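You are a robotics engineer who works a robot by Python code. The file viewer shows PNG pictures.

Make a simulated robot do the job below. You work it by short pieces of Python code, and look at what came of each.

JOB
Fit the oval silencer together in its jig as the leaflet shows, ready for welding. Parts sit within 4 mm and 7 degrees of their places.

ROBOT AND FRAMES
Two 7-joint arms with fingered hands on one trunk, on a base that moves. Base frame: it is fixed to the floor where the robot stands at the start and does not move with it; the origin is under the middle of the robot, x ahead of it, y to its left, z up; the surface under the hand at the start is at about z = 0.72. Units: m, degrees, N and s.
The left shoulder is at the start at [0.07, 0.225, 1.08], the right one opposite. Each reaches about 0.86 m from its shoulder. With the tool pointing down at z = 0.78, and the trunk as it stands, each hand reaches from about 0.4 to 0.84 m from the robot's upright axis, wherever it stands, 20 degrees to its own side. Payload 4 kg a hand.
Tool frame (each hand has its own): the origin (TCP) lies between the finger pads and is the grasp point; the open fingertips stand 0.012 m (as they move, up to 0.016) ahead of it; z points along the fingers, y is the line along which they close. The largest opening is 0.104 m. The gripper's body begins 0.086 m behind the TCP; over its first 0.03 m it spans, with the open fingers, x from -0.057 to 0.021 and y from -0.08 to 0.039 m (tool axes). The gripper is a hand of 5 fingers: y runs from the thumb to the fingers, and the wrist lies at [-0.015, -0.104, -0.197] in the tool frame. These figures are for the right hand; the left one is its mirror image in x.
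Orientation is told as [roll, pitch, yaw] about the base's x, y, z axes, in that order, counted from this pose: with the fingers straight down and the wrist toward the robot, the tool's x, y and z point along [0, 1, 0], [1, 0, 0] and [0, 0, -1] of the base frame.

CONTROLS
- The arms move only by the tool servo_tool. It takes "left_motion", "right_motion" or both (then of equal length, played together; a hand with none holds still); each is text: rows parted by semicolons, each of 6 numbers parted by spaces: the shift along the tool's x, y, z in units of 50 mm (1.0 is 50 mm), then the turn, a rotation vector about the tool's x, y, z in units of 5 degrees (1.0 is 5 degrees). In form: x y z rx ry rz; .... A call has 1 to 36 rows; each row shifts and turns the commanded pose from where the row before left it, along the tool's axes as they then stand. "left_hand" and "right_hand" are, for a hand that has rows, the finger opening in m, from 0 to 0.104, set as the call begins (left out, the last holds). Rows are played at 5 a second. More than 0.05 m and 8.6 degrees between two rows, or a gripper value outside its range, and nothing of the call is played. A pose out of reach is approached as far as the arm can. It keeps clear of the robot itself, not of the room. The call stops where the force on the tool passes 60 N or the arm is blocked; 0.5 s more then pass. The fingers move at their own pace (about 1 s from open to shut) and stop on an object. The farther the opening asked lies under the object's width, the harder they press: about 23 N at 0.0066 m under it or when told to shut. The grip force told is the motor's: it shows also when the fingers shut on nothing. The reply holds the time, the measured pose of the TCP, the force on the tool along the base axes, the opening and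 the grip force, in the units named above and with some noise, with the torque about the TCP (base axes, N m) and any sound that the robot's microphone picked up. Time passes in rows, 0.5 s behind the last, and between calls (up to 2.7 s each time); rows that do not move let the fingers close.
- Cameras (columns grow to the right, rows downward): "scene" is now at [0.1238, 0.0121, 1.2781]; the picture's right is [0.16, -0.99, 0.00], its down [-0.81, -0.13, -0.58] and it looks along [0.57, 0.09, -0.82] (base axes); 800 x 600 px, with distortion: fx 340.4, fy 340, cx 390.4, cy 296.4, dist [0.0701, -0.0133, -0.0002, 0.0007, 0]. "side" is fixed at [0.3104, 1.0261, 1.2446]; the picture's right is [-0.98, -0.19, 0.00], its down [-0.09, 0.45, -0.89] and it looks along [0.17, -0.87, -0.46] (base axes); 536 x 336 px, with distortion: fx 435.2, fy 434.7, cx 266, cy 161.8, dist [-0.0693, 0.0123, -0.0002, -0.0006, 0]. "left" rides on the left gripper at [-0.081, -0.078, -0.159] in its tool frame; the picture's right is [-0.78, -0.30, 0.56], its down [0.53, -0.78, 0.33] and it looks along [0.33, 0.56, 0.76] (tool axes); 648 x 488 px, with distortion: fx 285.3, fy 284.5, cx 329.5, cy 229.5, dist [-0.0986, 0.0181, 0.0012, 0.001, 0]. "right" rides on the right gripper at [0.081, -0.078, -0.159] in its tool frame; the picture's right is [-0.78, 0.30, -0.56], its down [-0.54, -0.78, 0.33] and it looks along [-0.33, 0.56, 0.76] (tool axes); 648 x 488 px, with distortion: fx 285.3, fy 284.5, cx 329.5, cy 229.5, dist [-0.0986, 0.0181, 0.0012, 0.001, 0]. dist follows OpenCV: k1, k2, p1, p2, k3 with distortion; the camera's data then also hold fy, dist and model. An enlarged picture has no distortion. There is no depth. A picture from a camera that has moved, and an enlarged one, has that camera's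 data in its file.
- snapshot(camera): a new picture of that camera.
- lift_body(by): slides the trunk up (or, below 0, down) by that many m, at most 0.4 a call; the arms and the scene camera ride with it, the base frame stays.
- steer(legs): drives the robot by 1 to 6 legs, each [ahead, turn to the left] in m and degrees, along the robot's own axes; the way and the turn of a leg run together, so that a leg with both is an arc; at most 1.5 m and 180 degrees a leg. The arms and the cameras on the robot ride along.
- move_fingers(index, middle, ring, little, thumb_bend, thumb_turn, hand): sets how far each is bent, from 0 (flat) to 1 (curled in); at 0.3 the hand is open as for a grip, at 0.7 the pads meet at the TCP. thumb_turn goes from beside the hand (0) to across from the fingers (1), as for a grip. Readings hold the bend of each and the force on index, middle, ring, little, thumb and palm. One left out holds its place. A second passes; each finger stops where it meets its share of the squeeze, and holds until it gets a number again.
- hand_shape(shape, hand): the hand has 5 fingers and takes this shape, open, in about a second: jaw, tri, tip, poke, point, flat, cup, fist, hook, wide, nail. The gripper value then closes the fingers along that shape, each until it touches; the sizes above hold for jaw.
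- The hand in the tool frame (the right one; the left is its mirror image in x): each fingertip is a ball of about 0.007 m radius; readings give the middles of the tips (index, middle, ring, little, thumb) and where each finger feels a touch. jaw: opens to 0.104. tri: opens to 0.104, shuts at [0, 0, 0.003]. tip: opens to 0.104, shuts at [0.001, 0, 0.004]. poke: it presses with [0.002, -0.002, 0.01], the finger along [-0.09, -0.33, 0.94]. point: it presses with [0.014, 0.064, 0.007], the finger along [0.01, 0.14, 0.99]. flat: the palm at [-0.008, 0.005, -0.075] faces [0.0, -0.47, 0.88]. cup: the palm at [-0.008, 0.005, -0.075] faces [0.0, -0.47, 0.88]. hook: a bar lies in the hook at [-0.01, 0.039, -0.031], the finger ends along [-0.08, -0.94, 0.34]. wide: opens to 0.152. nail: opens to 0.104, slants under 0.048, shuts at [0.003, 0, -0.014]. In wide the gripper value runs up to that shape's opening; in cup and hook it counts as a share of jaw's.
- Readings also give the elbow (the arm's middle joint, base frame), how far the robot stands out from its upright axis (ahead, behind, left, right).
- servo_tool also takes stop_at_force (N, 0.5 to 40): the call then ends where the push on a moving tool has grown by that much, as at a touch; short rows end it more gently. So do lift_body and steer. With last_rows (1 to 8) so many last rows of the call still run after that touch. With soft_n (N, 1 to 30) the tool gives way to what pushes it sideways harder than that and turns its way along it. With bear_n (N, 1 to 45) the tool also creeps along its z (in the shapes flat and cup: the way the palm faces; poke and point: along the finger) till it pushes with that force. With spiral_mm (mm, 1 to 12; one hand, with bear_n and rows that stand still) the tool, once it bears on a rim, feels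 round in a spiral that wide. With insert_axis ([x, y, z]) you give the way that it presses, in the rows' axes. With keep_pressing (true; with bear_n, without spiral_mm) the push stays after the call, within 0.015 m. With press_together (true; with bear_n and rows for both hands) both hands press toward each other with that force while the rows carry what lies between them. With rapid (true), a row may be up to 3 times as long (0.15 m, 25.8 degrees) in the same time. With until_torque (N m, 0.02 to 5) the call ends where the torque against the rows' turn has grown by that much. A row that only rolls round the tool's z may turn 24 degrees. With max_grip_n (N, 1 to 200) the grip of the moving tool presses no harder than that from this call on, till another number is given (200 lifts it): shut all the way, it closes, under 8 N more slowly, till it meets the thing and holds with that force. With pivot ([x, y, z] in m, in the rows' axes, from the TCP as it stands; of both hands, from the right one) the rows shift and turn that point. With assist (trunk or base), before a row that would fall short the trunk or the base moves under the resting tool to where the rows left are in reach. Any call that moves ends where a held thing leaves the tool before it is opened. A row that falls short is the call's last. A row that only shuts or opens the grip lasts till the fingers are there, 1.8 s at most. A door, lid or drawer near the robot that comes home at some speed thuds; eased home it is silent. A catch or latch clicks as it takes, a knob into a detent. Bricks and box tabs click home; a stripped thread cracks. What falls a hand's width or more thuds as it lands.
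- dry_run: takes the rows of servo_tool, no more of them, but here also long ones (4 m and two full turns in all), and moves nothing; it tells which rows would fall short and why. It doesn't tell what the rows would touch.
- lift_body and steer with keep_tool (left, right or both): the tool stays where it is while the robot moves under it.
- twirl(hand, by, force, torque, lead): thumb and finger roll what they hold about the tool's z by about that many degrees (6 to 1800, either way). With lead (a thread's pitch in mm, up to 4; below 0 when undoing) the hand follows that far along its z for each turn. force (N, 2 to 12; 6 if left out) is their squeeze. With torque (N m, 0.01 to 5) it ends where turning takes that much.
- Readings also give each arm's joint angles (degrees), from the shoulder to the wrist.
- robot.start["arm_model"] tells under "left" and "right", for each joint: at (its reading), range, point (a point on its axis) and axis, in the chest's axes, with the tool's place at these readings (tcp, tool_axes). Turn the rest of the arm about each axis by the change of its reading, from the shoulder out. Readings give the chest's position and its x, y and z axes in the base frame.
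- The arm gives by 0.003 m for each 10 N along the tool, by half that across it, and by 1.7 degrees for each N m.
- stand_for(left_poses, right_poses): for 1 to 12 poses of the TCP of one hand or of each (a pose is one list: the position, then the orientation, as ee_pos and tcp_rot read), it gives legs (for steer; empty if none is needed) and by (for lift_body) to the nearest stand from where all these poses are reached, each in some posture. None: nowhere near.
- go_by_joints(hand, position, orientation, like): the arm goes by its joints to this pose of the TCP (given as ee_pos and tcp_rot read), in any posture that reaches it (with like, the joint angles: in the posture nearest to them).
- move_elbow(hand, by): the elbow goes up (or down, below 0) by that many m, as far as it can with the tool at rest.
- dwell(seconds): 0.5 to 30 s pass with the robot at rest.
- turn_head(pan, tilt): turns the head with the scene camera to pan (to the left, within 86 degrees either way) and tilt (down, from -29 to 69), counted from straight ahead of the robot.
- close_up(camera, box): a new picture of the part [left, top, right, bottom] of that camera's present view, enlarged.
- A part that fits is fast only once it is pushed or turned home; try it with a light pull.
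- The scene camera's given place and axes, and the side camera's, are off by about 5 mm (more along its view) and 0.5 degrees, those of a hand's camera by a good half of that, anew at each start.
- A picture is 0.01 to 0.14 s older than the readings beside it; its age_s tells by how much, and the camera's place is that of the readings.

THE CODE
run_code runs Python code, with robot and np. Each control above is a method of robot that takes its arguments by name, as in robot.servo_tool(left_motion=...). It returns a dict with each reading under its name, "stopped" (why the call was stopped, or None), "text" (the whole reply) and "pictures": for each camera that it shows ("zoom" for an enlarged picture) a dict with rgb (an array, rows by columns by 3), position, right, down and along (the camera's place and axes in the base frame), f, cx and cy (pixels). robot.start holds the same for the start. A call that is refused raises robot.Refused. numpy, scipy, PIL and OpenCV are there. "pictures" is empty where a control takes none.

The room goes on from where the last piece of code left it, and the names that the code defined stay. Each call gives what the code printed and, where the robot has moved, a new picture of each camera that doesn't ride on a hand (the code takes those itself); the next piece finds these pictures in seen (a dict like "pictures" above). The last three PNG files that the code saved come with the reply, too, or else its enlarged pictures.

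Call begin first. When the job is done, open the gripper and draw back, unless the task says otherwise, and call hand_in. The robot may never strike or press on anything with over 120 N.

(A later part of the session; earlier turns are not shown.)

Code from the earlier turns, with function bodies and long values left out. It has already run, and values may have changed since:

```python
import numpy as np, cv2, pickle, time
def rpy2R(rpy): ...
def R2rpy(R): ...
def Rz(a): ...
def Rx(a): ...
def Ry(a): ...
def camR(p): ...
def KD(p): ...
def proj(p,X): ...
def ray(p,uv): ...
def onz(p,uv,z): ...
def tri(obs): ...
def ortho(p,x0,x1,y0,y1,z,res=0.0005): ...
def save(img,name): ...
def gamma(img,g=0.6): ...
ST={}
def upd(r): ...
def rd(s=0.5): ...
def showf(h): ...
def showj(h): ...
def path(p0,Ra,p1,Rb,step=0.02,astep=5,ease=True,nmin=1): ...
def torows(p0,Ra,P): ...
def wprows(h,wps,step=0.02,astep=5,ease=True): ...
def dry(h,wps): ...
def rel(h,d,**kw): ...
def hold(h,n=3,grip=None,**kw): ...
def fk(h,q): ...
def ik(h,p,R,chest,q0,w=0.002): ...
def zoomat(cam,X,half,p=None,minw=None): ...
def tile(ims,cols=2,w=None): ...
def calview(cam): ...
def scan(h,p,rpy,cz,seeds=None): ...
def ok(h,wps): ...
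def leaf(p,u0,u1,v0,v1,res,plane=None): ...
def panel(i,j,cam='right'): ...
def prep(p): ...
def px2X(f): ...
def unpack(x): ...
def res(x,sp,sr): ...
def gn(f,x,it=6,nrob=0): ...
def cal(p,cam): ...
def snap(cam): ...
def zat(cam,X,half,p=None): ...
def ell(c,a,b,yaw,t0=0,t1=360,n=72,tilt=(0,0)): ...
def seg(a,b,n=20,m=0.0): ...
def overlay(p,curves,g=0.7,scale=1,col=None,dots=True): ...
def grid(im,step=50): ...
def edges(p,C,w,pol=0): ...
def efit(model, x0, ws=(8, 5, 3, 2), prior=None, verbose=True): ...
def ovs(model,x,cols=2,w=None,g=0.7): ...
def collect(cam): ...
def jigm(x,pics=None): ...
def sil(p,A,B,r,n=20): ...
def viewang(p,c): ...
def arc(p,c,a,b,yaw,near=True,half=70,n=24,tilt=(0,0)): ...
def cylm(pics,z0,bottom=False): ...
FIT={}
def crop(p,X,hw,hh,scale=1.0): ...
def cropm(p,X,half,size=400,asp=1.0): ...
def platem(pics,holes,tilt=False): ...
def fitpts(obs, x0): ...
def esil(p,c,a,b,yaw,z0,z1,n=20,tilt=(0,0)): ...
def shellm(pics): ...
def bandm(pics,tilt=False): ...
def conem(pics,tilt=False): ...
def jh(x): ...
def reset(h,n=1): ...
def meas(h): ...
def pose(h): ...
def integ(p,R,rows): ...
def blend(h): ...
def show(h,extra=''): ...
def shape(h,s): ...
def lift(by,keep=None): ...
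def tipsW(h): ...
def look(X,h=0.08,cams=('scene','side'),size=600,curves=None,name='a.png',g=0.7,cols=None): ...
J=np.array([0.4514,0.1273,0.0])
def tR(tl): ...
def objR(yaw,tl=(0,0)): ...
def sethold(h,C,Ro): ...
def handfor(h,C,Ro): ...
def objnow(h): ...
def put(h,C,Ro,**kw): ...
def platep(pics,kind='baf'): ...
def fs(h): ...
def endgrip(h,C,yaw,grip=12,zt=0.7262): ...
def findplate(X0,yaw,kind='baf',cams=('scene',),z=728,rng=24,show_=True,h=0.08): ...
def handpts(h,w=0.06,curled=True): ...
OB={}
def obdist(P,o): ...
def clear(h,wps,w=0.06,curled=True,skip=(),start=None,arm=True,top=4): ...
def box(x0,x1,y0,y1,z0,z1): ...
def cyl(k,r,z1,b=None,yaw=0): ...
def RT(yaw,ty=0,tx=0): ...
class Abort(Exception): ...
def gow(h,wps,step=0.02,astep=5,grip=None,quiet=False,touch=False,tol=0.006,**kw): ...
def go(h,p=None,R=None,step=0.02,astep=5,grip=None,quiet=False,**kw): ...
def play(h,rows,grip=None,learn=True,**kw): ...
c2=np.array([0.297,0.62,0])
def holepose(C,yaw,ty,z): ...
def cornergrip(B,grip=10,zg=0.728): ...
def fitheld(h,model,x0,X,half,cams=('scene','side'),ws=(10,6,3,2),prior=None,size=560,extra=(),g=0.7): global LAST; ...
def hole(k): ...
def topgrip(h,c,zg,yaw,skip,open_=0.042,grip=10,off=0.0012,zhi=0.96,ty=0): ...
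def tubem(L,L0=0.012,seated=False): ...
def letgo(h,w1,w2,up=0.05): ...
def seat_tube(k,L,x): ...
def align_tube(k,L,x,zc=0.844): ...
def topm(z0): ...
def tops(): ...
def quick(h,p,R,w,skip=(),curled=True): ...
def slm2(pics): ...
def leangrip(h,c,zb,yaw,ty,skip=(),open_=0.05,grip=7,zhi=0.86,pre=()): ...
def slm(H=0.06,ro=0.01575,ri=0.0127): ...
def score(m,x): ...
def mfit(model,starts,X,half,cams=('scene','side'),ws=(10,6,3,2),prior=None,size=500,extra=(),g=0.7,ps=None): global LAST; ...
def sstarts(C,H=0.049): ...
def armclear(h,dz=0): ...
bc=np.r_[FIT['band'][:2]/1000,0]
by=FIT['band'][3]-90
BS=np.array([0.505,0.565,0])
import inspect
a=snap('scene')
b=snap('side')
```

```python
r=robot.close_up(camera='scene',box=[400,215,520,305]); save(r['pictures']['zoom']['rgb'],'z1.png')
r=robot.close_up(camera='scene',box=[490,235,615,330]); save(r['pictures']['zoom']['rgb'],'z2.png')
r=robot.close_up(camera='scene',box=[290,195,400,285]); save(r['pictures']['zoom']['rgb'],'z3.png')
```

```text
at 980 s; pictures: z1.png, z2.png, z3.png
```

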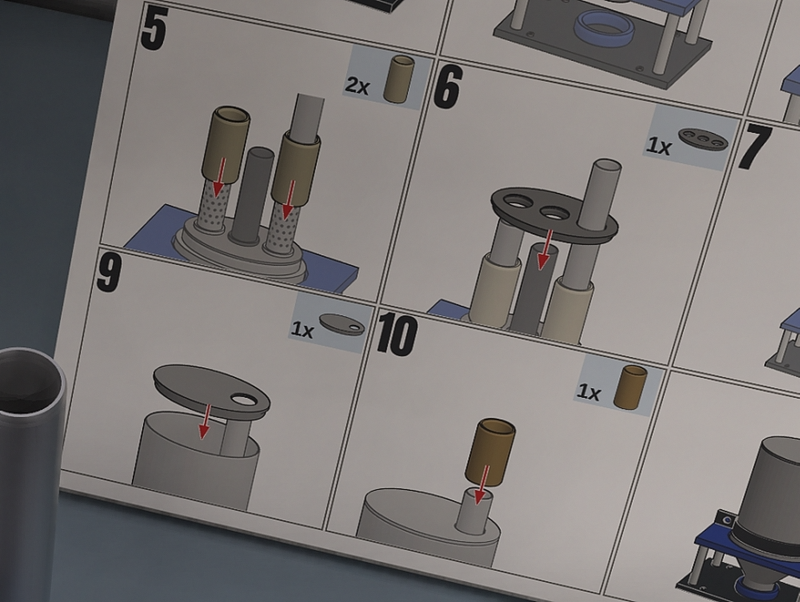

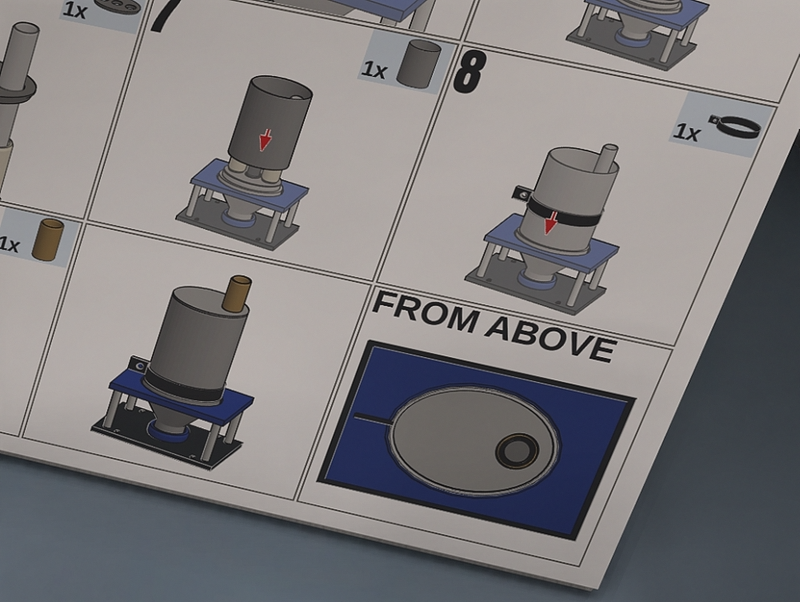

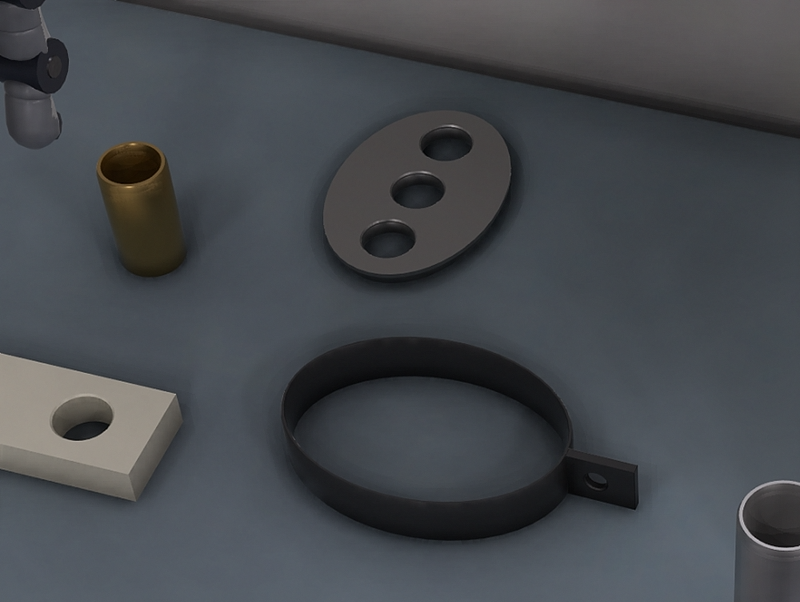

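```python
B2=FIT['baf2']
OB['baf2']=('cyl',B2[0]/1000,B2[1]/1000,0.0535,0.0375,-2.3,0.72,0.7285)
Rg=RT(by); pb=bc+np.array([0,-0.003,0])
W=[(np.array([0.58,0.33,0.95]),Rg),(pb+[0,0,0.86],Rg),(pb+[0,0,0.738],None)]
print(ok('left',W), clear('left',W,w=0.1,skip=('band','table')))
W2=W+[(pb+[0,0,0.80],None),(np.array([0.56,0.40,0.80]),RT(by+50)),(np.array([0.50,0.56,0.80]),RT(by+120)),(np.array([0.50,0.56,0.738]),None)]
print(ok('left',W2), clear('left',W2,w=0.1,skip=('band','table')))
shape('left','tri'); hold('left',4,grip=0.1,max_grip_n=3)
gow('left',W[:2]); showj('left')
go('left',pb+[0,0,0.80],Rg,step=0.012); go('left',pb+[0,0,0.765],Rg,step=0.008,stop_at_force=4); showj('left'); armclear('left'); fs('left')
x=FIT['band']
ps=look(bc+[0,0,0.745],0.09,cams=('scene','side','left'))
```

```text
clear: baf2 36mm(hand@26/27), rack 50mm(hand@26/27), brass 92mm(hand@26/27), jig 96mm(cam@26/27)
True 0.03624427121620641
clear: baf2 36mm(hand@26/62), rack 50mm(hand@26/62), brass 86mm(hand@36/62), cap 91mm(hand@42/62)
True 0.03624427121620641
l [674.0, 286.0, 860.6] [0.2, 0.0, -1.0] F [-0.1, 0.4, 0.6] T [0.0, 0.01, -0.01] w 0.0999 g 0.0 e [-1.3 -1.6  0.6] 0.3deg
left q [70.4, 45.4, -84.2, 76.8, 54.1, -48.7, 42.0] elbow [0.3029, 0.4442, 1.1205] chest [0.0005, -0.0005, 1.2026]
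l [675.5, 286.9, 800.3] [0.2, 0.0, -0.9] F [0.5, -0.5, 0.7] T [-0.02, -0.02, -0.03] w 0.0999 g 0.1 e [ 0.2 -0.7  0.3] 0.3deg
l [675.5, 287.1, 764.8] [0.2, 0.0, -1.0] F [0.2, 0.0, -0.2] T [0.03, 0.01, 0.0] w 0.0999 g 0.1 e [ 0.2 -0.5 -0.2] 0.3deg
left q [62.3, 39.4, -86.2, 65.1, 49.5, -37.6, 43.3] elbow [0.3095, 0.4183, 1.0828] chest [0.0002, -0.0005, 1.2027]
arm [('tM', 128), ('jig', 133)]
   z764.8 F [-0.04, -0.04, 0.18] w 0.0999 ff [0.1, 0.1, 0.0] tips [[-8.7, 55.4, 3.1], [8.8, 56.5, 3.9], [-0.1, -56.5, 2.1]] touch [[0.0, 14.3, 4.0], None, [1.4, -16.8, 3.1]]
at 990 s; pictures: scene, side, a.png
```

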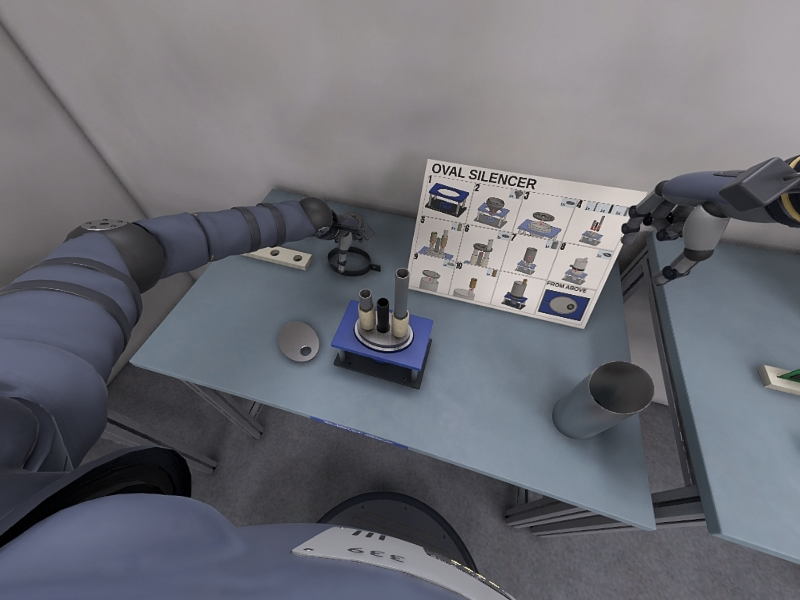

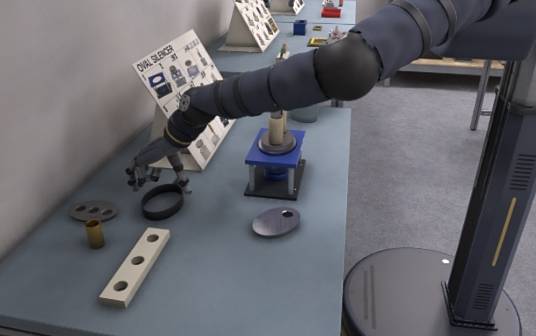

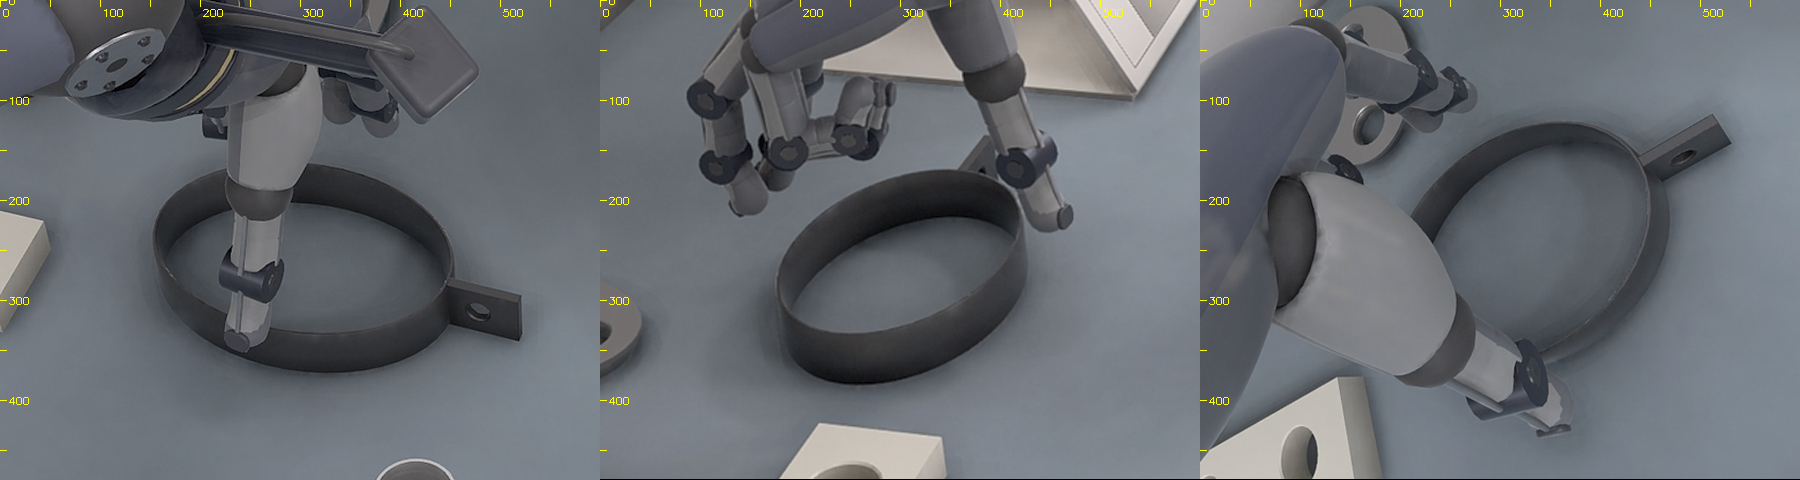

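```python
go('left',pb+[0,0,0.736],Rg,step=0.004,stop_at_force=3)
hold('left',4,grip=0.092); hold('left',8,grip=0.06,max_grip_n=12); rd(); fs('left')
rel('left',[0,0,0.006],step=0.002); rd(); fs('left')
rel('left',[0,0,0.02],step=0.005); rd(1); fs('left')
x0=np.r_[FIT['band'][:2],FIT['band'][2]+26,FIT['band'][3:8],0,0]
xb=fitheld('left',lambda ps:bandm(ps,True),x0,bc+[0,0,0.76],0.08,prior=[50,50,50,50,.01,.01,.01,.01,20,20]); print(xb)
```

```text
l [675.9, 287.0, 735.8] [0.2, 0.0, -0.9] F [0.1, 0.3, -1.1] T [0.01, 0.01, 0.0] w 0.0999 g 0.1 e [ 0.6 -0.6 -0.2] 0.3deg
   z734.9 F [0.24, 0.3, 0.12] w 0.0853 ff [4.8, 4.3, 9.1] tips [[-9.2, 47.5, 4.4], [9.6, 48.3, 4.6], [-0.8, -45.9, 3.1]] touch [[-8.3, 43.3, -4.5], [8.6, 42.3, 4.2], [-0.5, -40.9, 2.5]]
l [674.8, 287.1, 741.6] [0.2, 0.0, -0.9] F [-0.7, 0.0, -1.0] T [0.0, 0.01, 0.0] w 0.0822 g 12.2 e [-0.5 -0.4 -0.4] 0.3deg
   z741.6 F [0.0, 0.54, -0.93] w 0.0822 ff [3.8, 5.1, 9.0] tips [[-7.4, 46.4, 4.8], [9.6, 48.3, 4.6], [-0.6, -46.0, 2.9]] touch [[-7.5, 43.5, 3.9], [9.9, 44.1, 3.9], [-0.7, -40.8, 3.5]]
l [675.7, 287.5, 761.1] [0.2, 0.0, -0.9] F [-0.4, 0.0, -1.8] T [-0.01, 0.01, 0.04] w 0.0822 g 11.1 e [ 0.4  0.  -0.8] 0.3deg
   z760.8 F [-0.15, 0.03, -1.34] w 0.0822 ff [3.9, 5.1, 9.0] tips [[-7.4, 46.4, 4.8], [9.6, 48.3, 4.6], [-0.6, -46.0, 2.9]] touch [[-8.7, 43.0, 3.9], [9.1, 44.0, 3.9], [0.0, -41.5, 3.7]]
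fit [676.08 291.42 769.14  88.05  57.82  41.84   0.67  22.    -1.75   0.17] | sc 13/24 0.18, sc 20/24 0.04, sc 19/24 0.06, sc 16/24 0.05, si 4/24 1.05, si 22/24 0.12, si 20/24 0.13, si 23/24 0.04
[676.0829 291.4235 769.1385  88.0461  57.8219  41.8398   0.6716  22.0027  -1.7498   0.1662]
at 1001 s; pictures: scene, side, a.png
```

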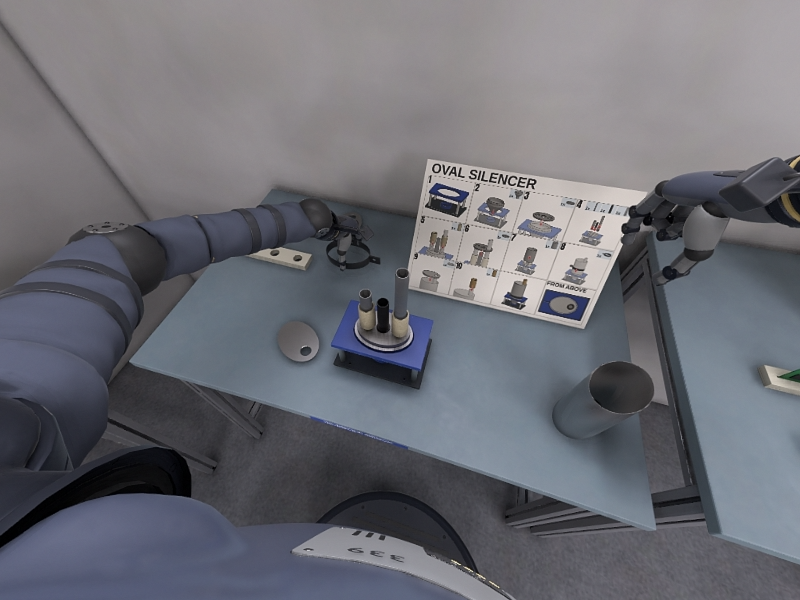

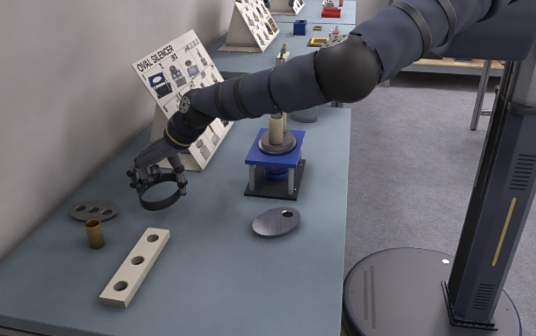

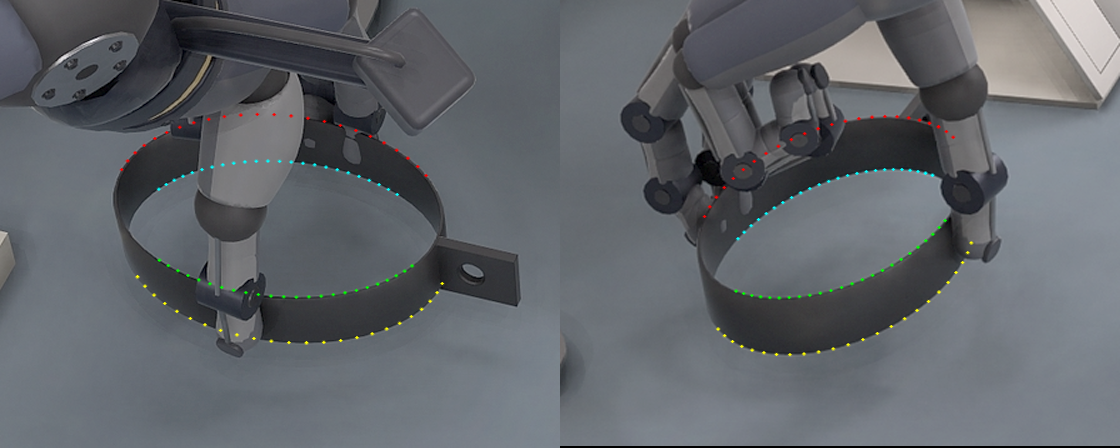

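```python
sethold('left',xb[:3]/1000,objR(xb[3],xb[8:10]))
del OB['band']
BS=np.array([0.500,0.565,0])
yb=xb[3]
Ws=[handfor('left',np.array([0.675,0.291,0.81]),objR(yb)),handfor('left',np.array([0.56,0.40,0.81]),objR(yb+50)),handfor('left',BS+[0,0,0.81],objR(yb+120)),handfor('left',BS+[0,0,0.765],objR(yb+120))]
print(ok('left',Ws),clear('left',Ws,w=0.085,skip=('table',)))
gow('left',Ws[:3],step=0.015,astep=4); showj('left'); gow('left',Ws[3:],step=0.008); rd(); fs('left')
C,Ro=objnow('left'); print(C*1000)
xb2=fitheld('left',lambda ps:bandm(ps,True),np.r_[C*1000,yb+120,xb[4:8],0,0],C,0.08,prior=[50,50,50,50,.01,.01,.01,.01,20,20]); print(xb2)
```

```text
in hand [ 4.   0.7 -7.3]
clear: baf2 55mm(hand@0/32), rack 64mm(hand@0/32), brass 94mm(hand@8/32), cap 97mm(hand@14/32)
True 0.05540697268697808
l [503.7, 566.5, 800.6] [1.9, -0.1, 118.8] F [-0.6, 0.6, -1.6] T [0.0, 0.01, 0.01] w 0.0807 g 11.4 e [ 0.1  0.3 -2. ] 0.1deg
left q [57.4, 53.8, -72.0, 60.8, 48.7, -97.0, 126.7] elbow [0.2509, 0.4803, 1.0921] chest [0.0016, -0.0005, 1.2003]
l [501.8, 566.6, 757.2] [1.9, -0.3, 118.7] F [-0.7, -1.4, -1.2] T [-0.02, 0.01, -0.01] w 0.0807 g 11.8 e [-1.8  0.4 -0.4] 0.3deg
   z757.2 F [0.41, 0.57, -1.11] w 0.0807 ff [4.0, 5.4, 9.4] tips [[-9.7, 45.7, 5.7], [9.6, 48.3, 4.6], [0.3, -45.2, 2.7]] touch [[-8.1, 42.9, 5.2], [8.7, 43.5, 3.9], [0.4, -41.4, 2.9]]
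[499.8522 565.0304 764.9667]
fit [499.26 563.61 764.87 208.04  57.82  41.84   0.67  22.    -1.13   2.28] | sc 7/24 0.17, sc 24/24 0.05, sc 20/24 0.18, sc 14/24 0.08, si 11/24 0.12, si 12/24 0.42, si 21/24 0.41, si 10/24 0.31
[499.2618 563.6095 764.8709 208.039   57.8222  41.8394   0.6717  22.0027  -1.1304   2.2819]
at 1012 s; pictures: scene, side, a.png
```

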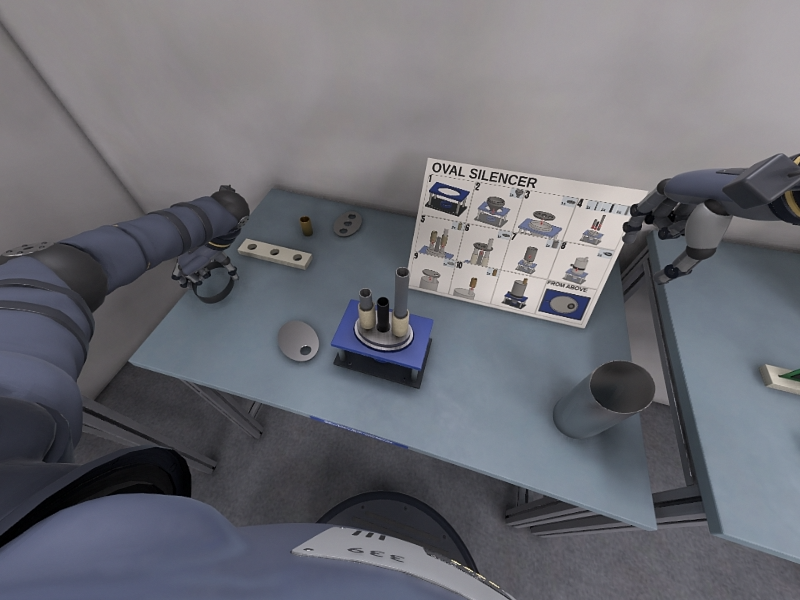

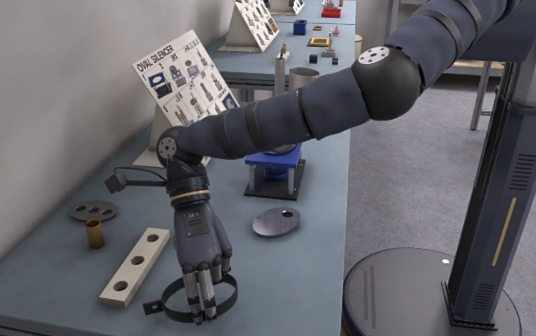

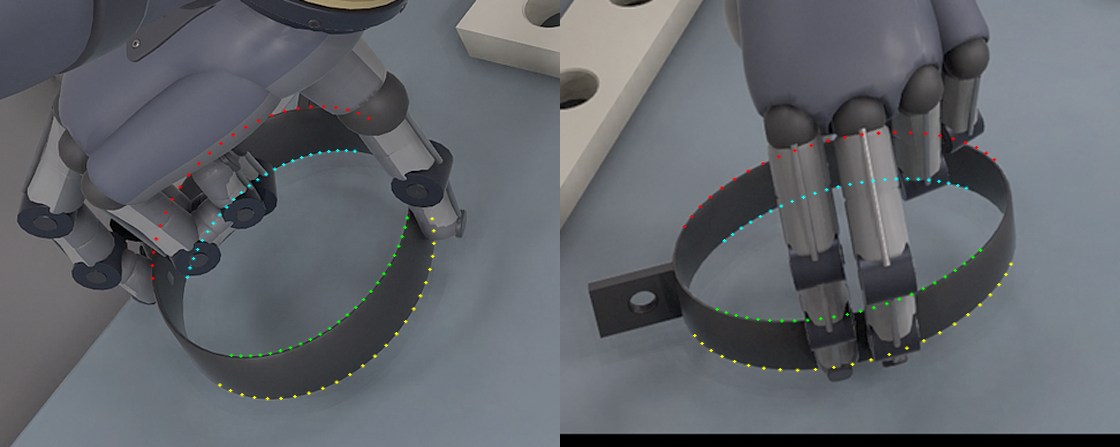

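```python
p,R=pose('left')
go('left',p+[0,0,-0.015],R,step=0.005,stop_at_force=3)
go('left',p+[0,0,-0.026],R,step=0.0015,stop_at_force=2.0,touch=True); rd(); fs('left')
letgo('left',0.09,0.1,0.05)
rel('left',[0,0,0.10],step=0.015)
go('left',np.array([0.55,0.42,0.93]),RT(30),step=0.02); showj('left')
xb3=mfit(lambda ps:bandm(ps),[np.r_[499.3,563.6,742.4,208,xb[4:8]]],BS+[0,0,0.735],0.09,prior=[50,50,1,50,.01,.01,.01,.01]); print(xb3)
```

```text
l [502.1, 565.6, 742.4] [1.9, -0.3, 118.7] F [-0.5, -0.1, -0.8] T [0.01, 0.01, 0.0] w 0.0808 g 11.9 e [-1.3 -0.7 -0.2] 0.2deg
STOPPED stopped in row 8 (left hand): the force on the tool changed by as much as was asked; the c
l [503.6, 567.5, 736.0] [1.8, -0.5, 118.9] F [0.8, 0.1, 0.1] T [0.03, -0.02, -0.01] w 0.0807 g 12.1 e [0.2 1.2 4.4] 0.4deg
   z735.9 F [-0.34, -0.08, 0.4] w 0.0807 ff [4.1, 5.6, 9.5] tips [[-7.7, 45.9, 5.7], [8.1, 47.4, 3.4], [-1.5, -46.9, 3.4]] touch [[-8.6, 43.1, 3.8], [7.8, 43.3, 4.2], [0.3, -40.7, 3.1]]
l [502.9, 566.4, 785.5] [1.8, -0.2, 118.8] F [0.3, 0.6, 0.1] T [0.01, -0.01, 0.0] w 0.0966 g 0.1 e [-0.5  0.2 -0.5] 0.1deg
l [503.8, 567.0, 885.1] [1.8, -0.3, 118.7] F [-0.5, -0.1, 1.2] T [0.02, 0.0, -0.01] w 0.0966 g 0.0 e [ 0.5  0.7 -0.8] 0.2deg
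l [551.1, 421.8, 930.3] [-0.2, 0.1, 29.8] F [0.0, 0.1, -0.2] T [-0.02, 0.01, 0.03] w 0.0966 g 0.0 e [1.1 1.8 0.3] 0.3deg
left q [62.1, 71.4, -69.9, 105.3, 45.6, -70.6, 69.9] elbow [0.1819, 0.5319, 1.1505] chest [-0.0006, 0.0006, 1.2043]
fit [499.88 565.43 742.56 208.04  57.82  41.84   0.67  22.  ] | sc 23/24 0.12, sc 24/24 0.07, sc 19/24 0.11, sc 23/24 0.12, si 22/24 0.17, si 19/24 0.21, si 22/24 0.40, si 22/24 0.32
[499.8788 565.4293 742.5555 208.0424  57.8212  41.8401   0.6709  22.0018]
at 1029 s; pictures: scene, side, a.png
```

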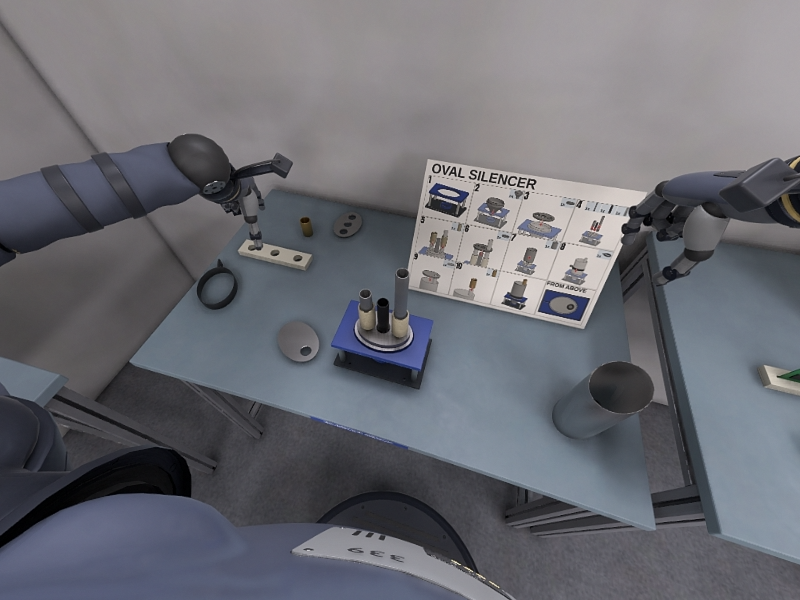

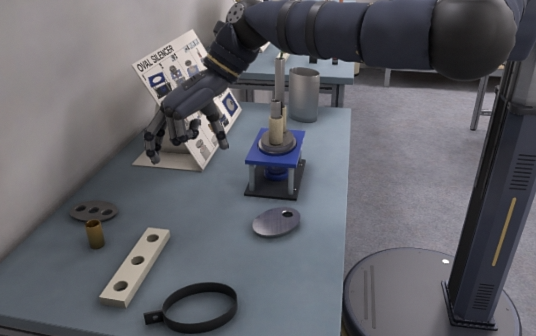

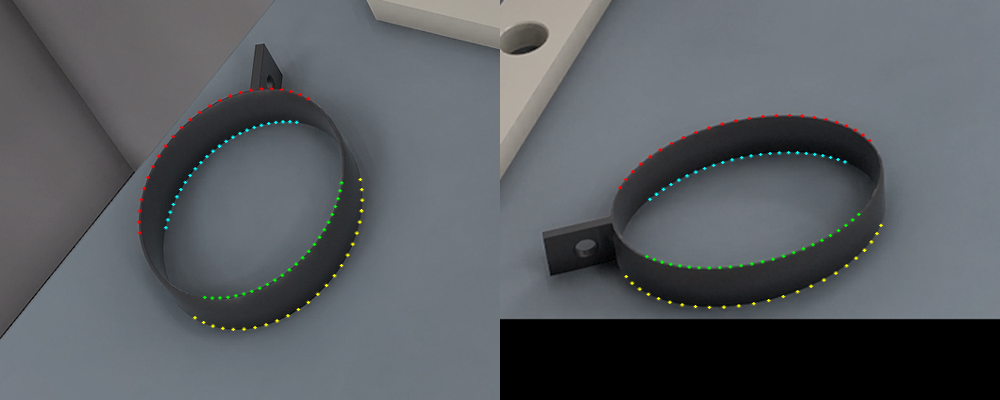

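```python
FIT['band']=xb3
OB['band']=('cyl',xb3[0]/1000,xb3[1]/1000,0.059,0.043,28,0.72,0.743)
OB['tab']=('cyl',xb3[0]/1000+0.072*np.cos(np.radians(28)),xb3[1]/1000+0.072*np.sin(np.radians(28)),0.016,0.004,28,0.72,0.743)
B2=findplate(FIT['baf2'],-2.3,cams=('scene','side'),rng=3); print(B2)
shape('left','poke'); rd(); print(ST['left_fingertips'],ST['left_bend'])
tipP=np.array(ST['left_fingertips'][0])
def pokepose(xy,z,yaw,tx=-20):
    R=RT(yaw,0,tx); return np.r_[xy[:2],z]-R@tipP,R
u=np.array([np.cos(np.radians(B2[3])),np.sin(np.radians(B2[3]))])
H0=B2[:2]/1000-0.032*u; print(H0)
for tx in (-20,-30):
  for yaw in (0,10):
    W=[pokepose(H0,0.83,yaw,tx),pokepose(H0,0.729,yaw,tx),pokepose([0.68,0.32],0.729,yaw,tx),pokepose([0.57,0.32],0.729,yaw,-20),pokepose([0.47,0.43],0.729,yaw,-15)]
    print(tx,yaw,ok('left',W),clear('left',W,w=0.0,skip=('table','baf2')))
```

```text
fit [810.34 346.26 728.55  -2.36  -0.     0.  ] | sc 54/72 0.10, sc 9/28 0.59, sc 12/28 0.47, sc 15/28 0.47, si 40/72 0.24, si 12/28 0.28, si 14/28 0.09, si 11/28 0.19
[810.3383 346.2601 728.5529  -2.3581  -0.0002   0.    ]
[[-0.0019, 0.0014, 0.0033], [0.0088, -0.0038, -0.0471], [0.0245, -0.0065, -0.0555], [0.0365, -0.0094, -0.0613], [-0.006, -0.0022, -0.0404]] [0.71, 0.93, 0.95, 0.96, 1.0, 1.0]
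[0.7784 0.3476]
DRY: left hand would fall short: row 3 (row 3: joint 3 at its end (1 is at the shoulder); short by 0.007 m and 0.0 degrees; another posture of the arm reaches the last pose; with assist the robot looks for a place from which the rows are in reach)
clear: rack 17mm(hand@33/51), brass 25mm(hand@25/51), jig 28mm(cam@34/51), sM 31mm(cam@38/51)
-20 0 False 0.016621853738483818
clear: sM 7mm(cam@39/51), tM 11mm(cam@39/51), cone 16mm(cam@39/51), rack 17mm(hand@31/51)
-20 10 True 0.007301562755548944
clear: jig 1mm(cam@32/51), rack 14mm(hand@31/51), brass 23mm(hand@25/51), cone 26mm(cam@36/51)
-30 0 True 0.0012393275269547768
clear: jig 3mm(cam@33/51), sM 7mm(cam@39/51), cone 10mm(cam@37/51), tM 11mm(cam@39/51)
-30 10 True 0.003388985681426617
at 1031 s; pictures: scene, side, a.png
```

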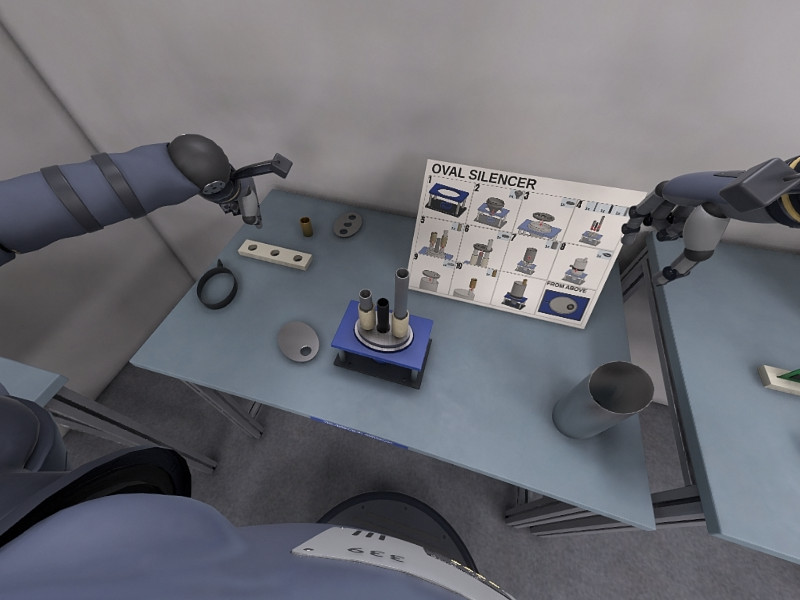

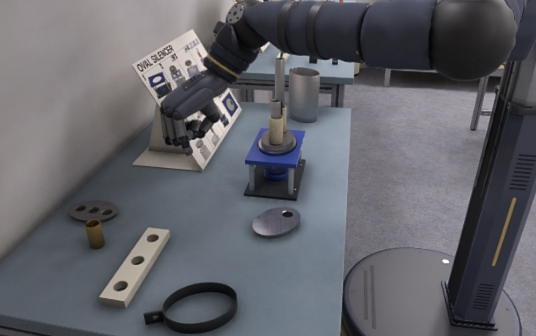

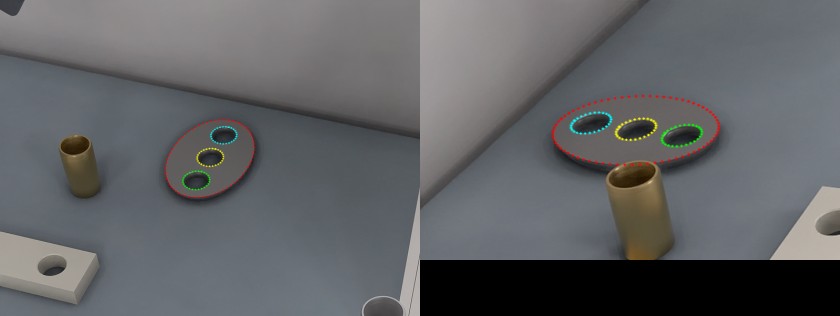

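```python
ZB=0.7297
P1=[pokepose(H0,0.83,0,-27),pokepose(H0,ZB,0,-27)]
P2=[pokepose([0.73,0.328],ZB,0,-18),pokepose([0.67,0.315],ZB,-5,-8),pokepose([0.60,0.318],ZB,-15,0),pokepose([0.555,0.36],ZB,-20,0),pokepose([0.49,0.44],ZB,-20,0),pokepose([0.40,0.475],ZB,-20,0),pokepose([0.345,0.535],ZB,-20,0)]
print(ok('left',P1+P2),clear('left',P1+P2,w=0.0,skip=('table','baf2')))
gow('left',[(np.array([0.62,0.38,0.90]),RT(0,0,-10)),P1[0]],step=0.015); showj('left')
go('left',*pokepose(H0,0.78,0,-27),step=0.01,stop_at_force=4); go('left',*pokepose(H0,0.745,0,-27),step=0.006,stop_at_force=4); showj('left'); armclear('left')
print(tipsW('left')[0])
ps=look(np.r_[H0,0.735],0.06,cams=('scene','side','left'))
```

```text
clear: rack 13mm(hand@42/65), band 17mm(hand@57/65), brass 23mm(hand@25/65), tab 54mm(hand@56/65)
True 0.01307949556805204
l [777.6, 349.6, 830.6] [-0.1, -27.1, 0.1] F [-0.1, 0.2, 0.0] T [0.03, -0.01, 0.0] w 0.0002 g 0.1 e [ 2.   0.1 -1.7] 0.1deg
left q [55.6, 37.1, -67.3, 52.1, 20.5, -15.4, 52.4] elbow [0.3017, 0.4067, 1.0521] chest [-0.0002, 0.0002, 1.2006]
l [776.1, 349.3, 782.7] [-0.1, -27.1, 0.0] F [-1.2, 0.0, -1.1] T [-0.01, -0.03, -0.01] w 0.0002 g 0.1 e [ 0.5 -0.2  0.4] 0.1deg
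l [775.3, 347.9, 746.4] [-0.1, -27.1, 0.1] F [-0.2, 0.4, 0.2] T [0.02, 0.0, 0.0] w 0.0002 g 0.1 e [-0.3 -1.6 -0.9] 0.1deg
left q [51.6, 24.7, -61.7, 27.8, 13.7, -0.4, 50.9] elbow [0.3186, 0.352, 1.015] chest [-0.0001, 0.0001, 1.2006]
arm [('rack', 92), ('table', 107)]
[0.7783 0.3474 0.7449]
at 1041 s; pictures: scene, side, a.png
```

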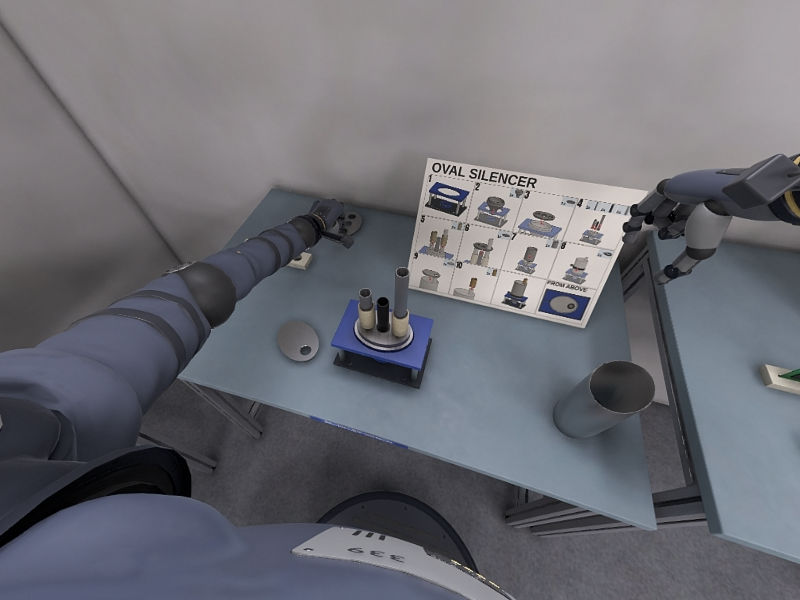

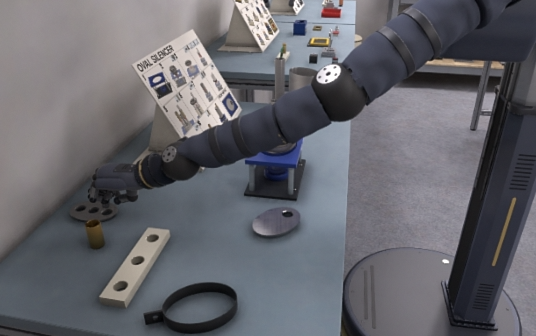

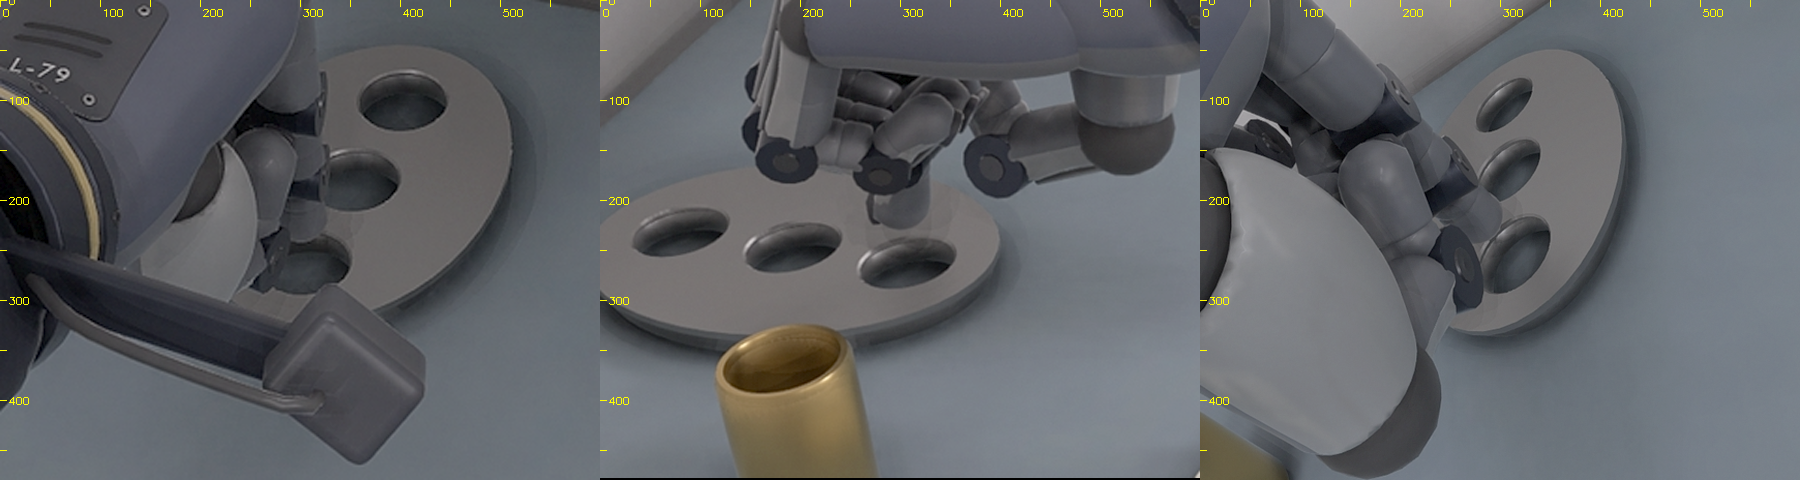

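```python
go('left',*pokepose(H0,ZB,0,-27),step=0.002,stop_at_force=2.5,touch=True); rd(); fs('left'); print(tipsW('left')[0])
gow('left',P2[:1],step=0.005,astep=2,stop_at_force=5); fs('left'); print(tipsW('left')[0]); showj('left')
ps=look([0.74,0.33,0.735],0.08,cams=('scene','side','left'))
```

```text
l [777.7, 349.1, 732.1] [-0.1, -27.1, 0.1] F [-0.5, 0.1, 0.7] T [0.03, 0.0, 0.04] w 0.0002 g 0.0 e [ 2.1 -0.4  0.1] 0.1deg
   z731.9 F [0.25, -0.05, 0.25] w 0.0002 ff [0.0, 0.1, 0.0] tips [[-1.9, 1.4, 3.3], [8.8, -3.8, -47.1], [-6.0, -2.2, -40.4]] touch [[-7.1, 43.2, 4.4], [8.3, 43.2, 4.4], [-0.2, -41.0, 2.8]]
[0.7786 0.3475 0.7297]
l [728.8, 328.7, 732.3] [-0.3, -18.2, 0.2] F [-0.4, -0.9, -0.2] T [0.04, 0.02, 0.0] w 0.0002 g 0.2 e [ 1.2 -1.2 -0.1] 0.4deg
   z732.3 F [0.25, -0.05, 0.25] w 0.0002 ff [0.4, 0.1, 0.1] tips [[-1.9, 1.4, 3.3], [8.8, -3.8, -47.1], [-6.0, -2.2, -40.4]] touch [[-4.5, -5.1, 4.6], None, None]
[0.7301 0.3279 0.7297]
left q [49.8, 34.0, -70.1, 48.8, 21.9, -15.8, 52.7] elbow [0.2914, 0.3933, 1.0236] chest [0.0, 0.0, 1.2006]
at 1047 s; pictures: scene, side, a.png
```

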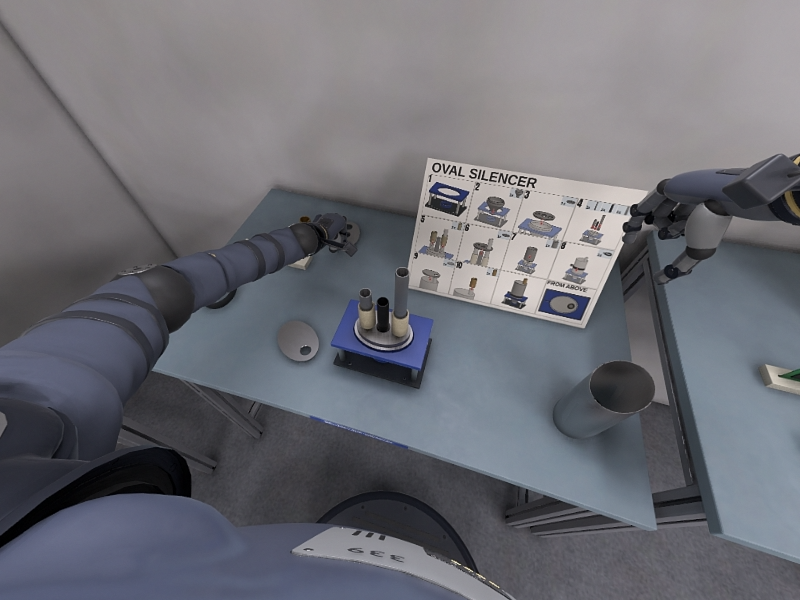

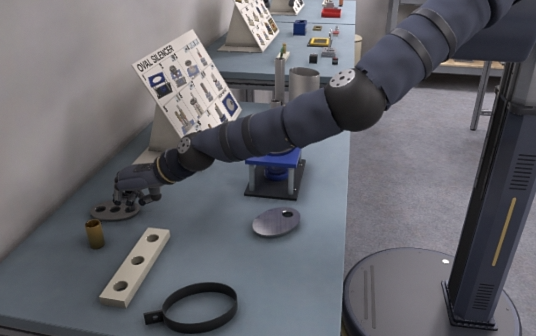

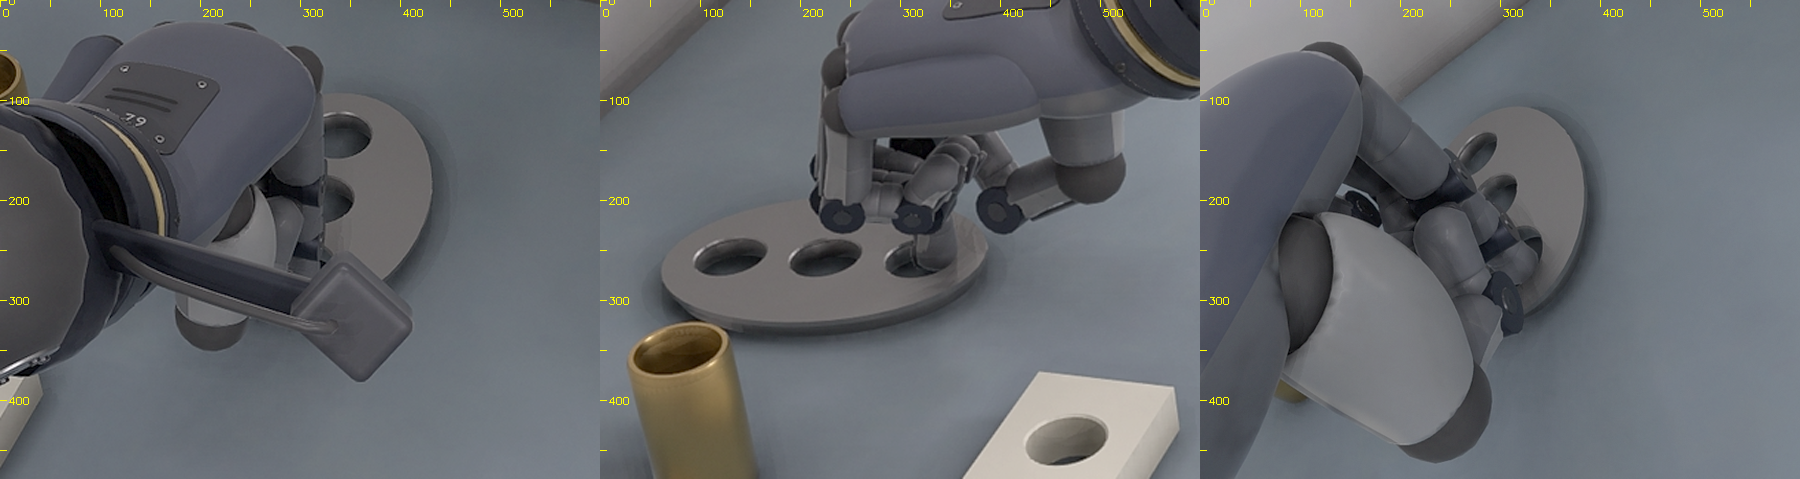

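```python
for w in P2[1:4]:
    gow('left',[w],step=0.005,astep=2,stop_at_force=5); print(tipsW('left')[0]); armclear('left')
showj('left')
ps=look([0.57,0.35,0.735],0.12,cams=('scene','side','left'))
```

```text
l [668.1, 316.0, 733.3] [0.0, -8.1, -4.7] F [0.5, 0.7, 0.6] T [-0.03, -0.01, -0.01] w 0.0002 g 0.1 e [-0.2 -1.1  0.5] 0.3deg
[0.67   0.3149 0.7297]
arm [('jig', 112), ('sM', 142)]
l [598.5, 319.6, 733.1] [0.0, 0.0, -14.7] F [-0.7, 0.2, -0.3] T [0.02, -0.04, 0.02] w 0.0002 g 0.0 e [-0.6 -0.6  0.1] 0.3deg
[0.5957 0.3173 0.7309]
arm [('jig', 134), ('sM', 149)]
l [554.6, 361.5, 732.0] [0.1, -0.1, -19.9] F [0.3, -0.8, 0.3] T [0.01, -0.01, -0.02] w 0.0002 g 0.1 e [ 0.3 -0.8 -1. ] 0.2deg
[0.5524 0.3597 0.7308]
arm [('cap', 157), ('table', 162)]
left q [60.6, 60.2, -98.2, 81.2, 67.3, -18.2, 15.5] elbow [0.2292, 0.5036, 1.1092] chest [-0.0003, 0.0001, 1.2032]
at 1058 s; pictures: scene, side, a.png
```

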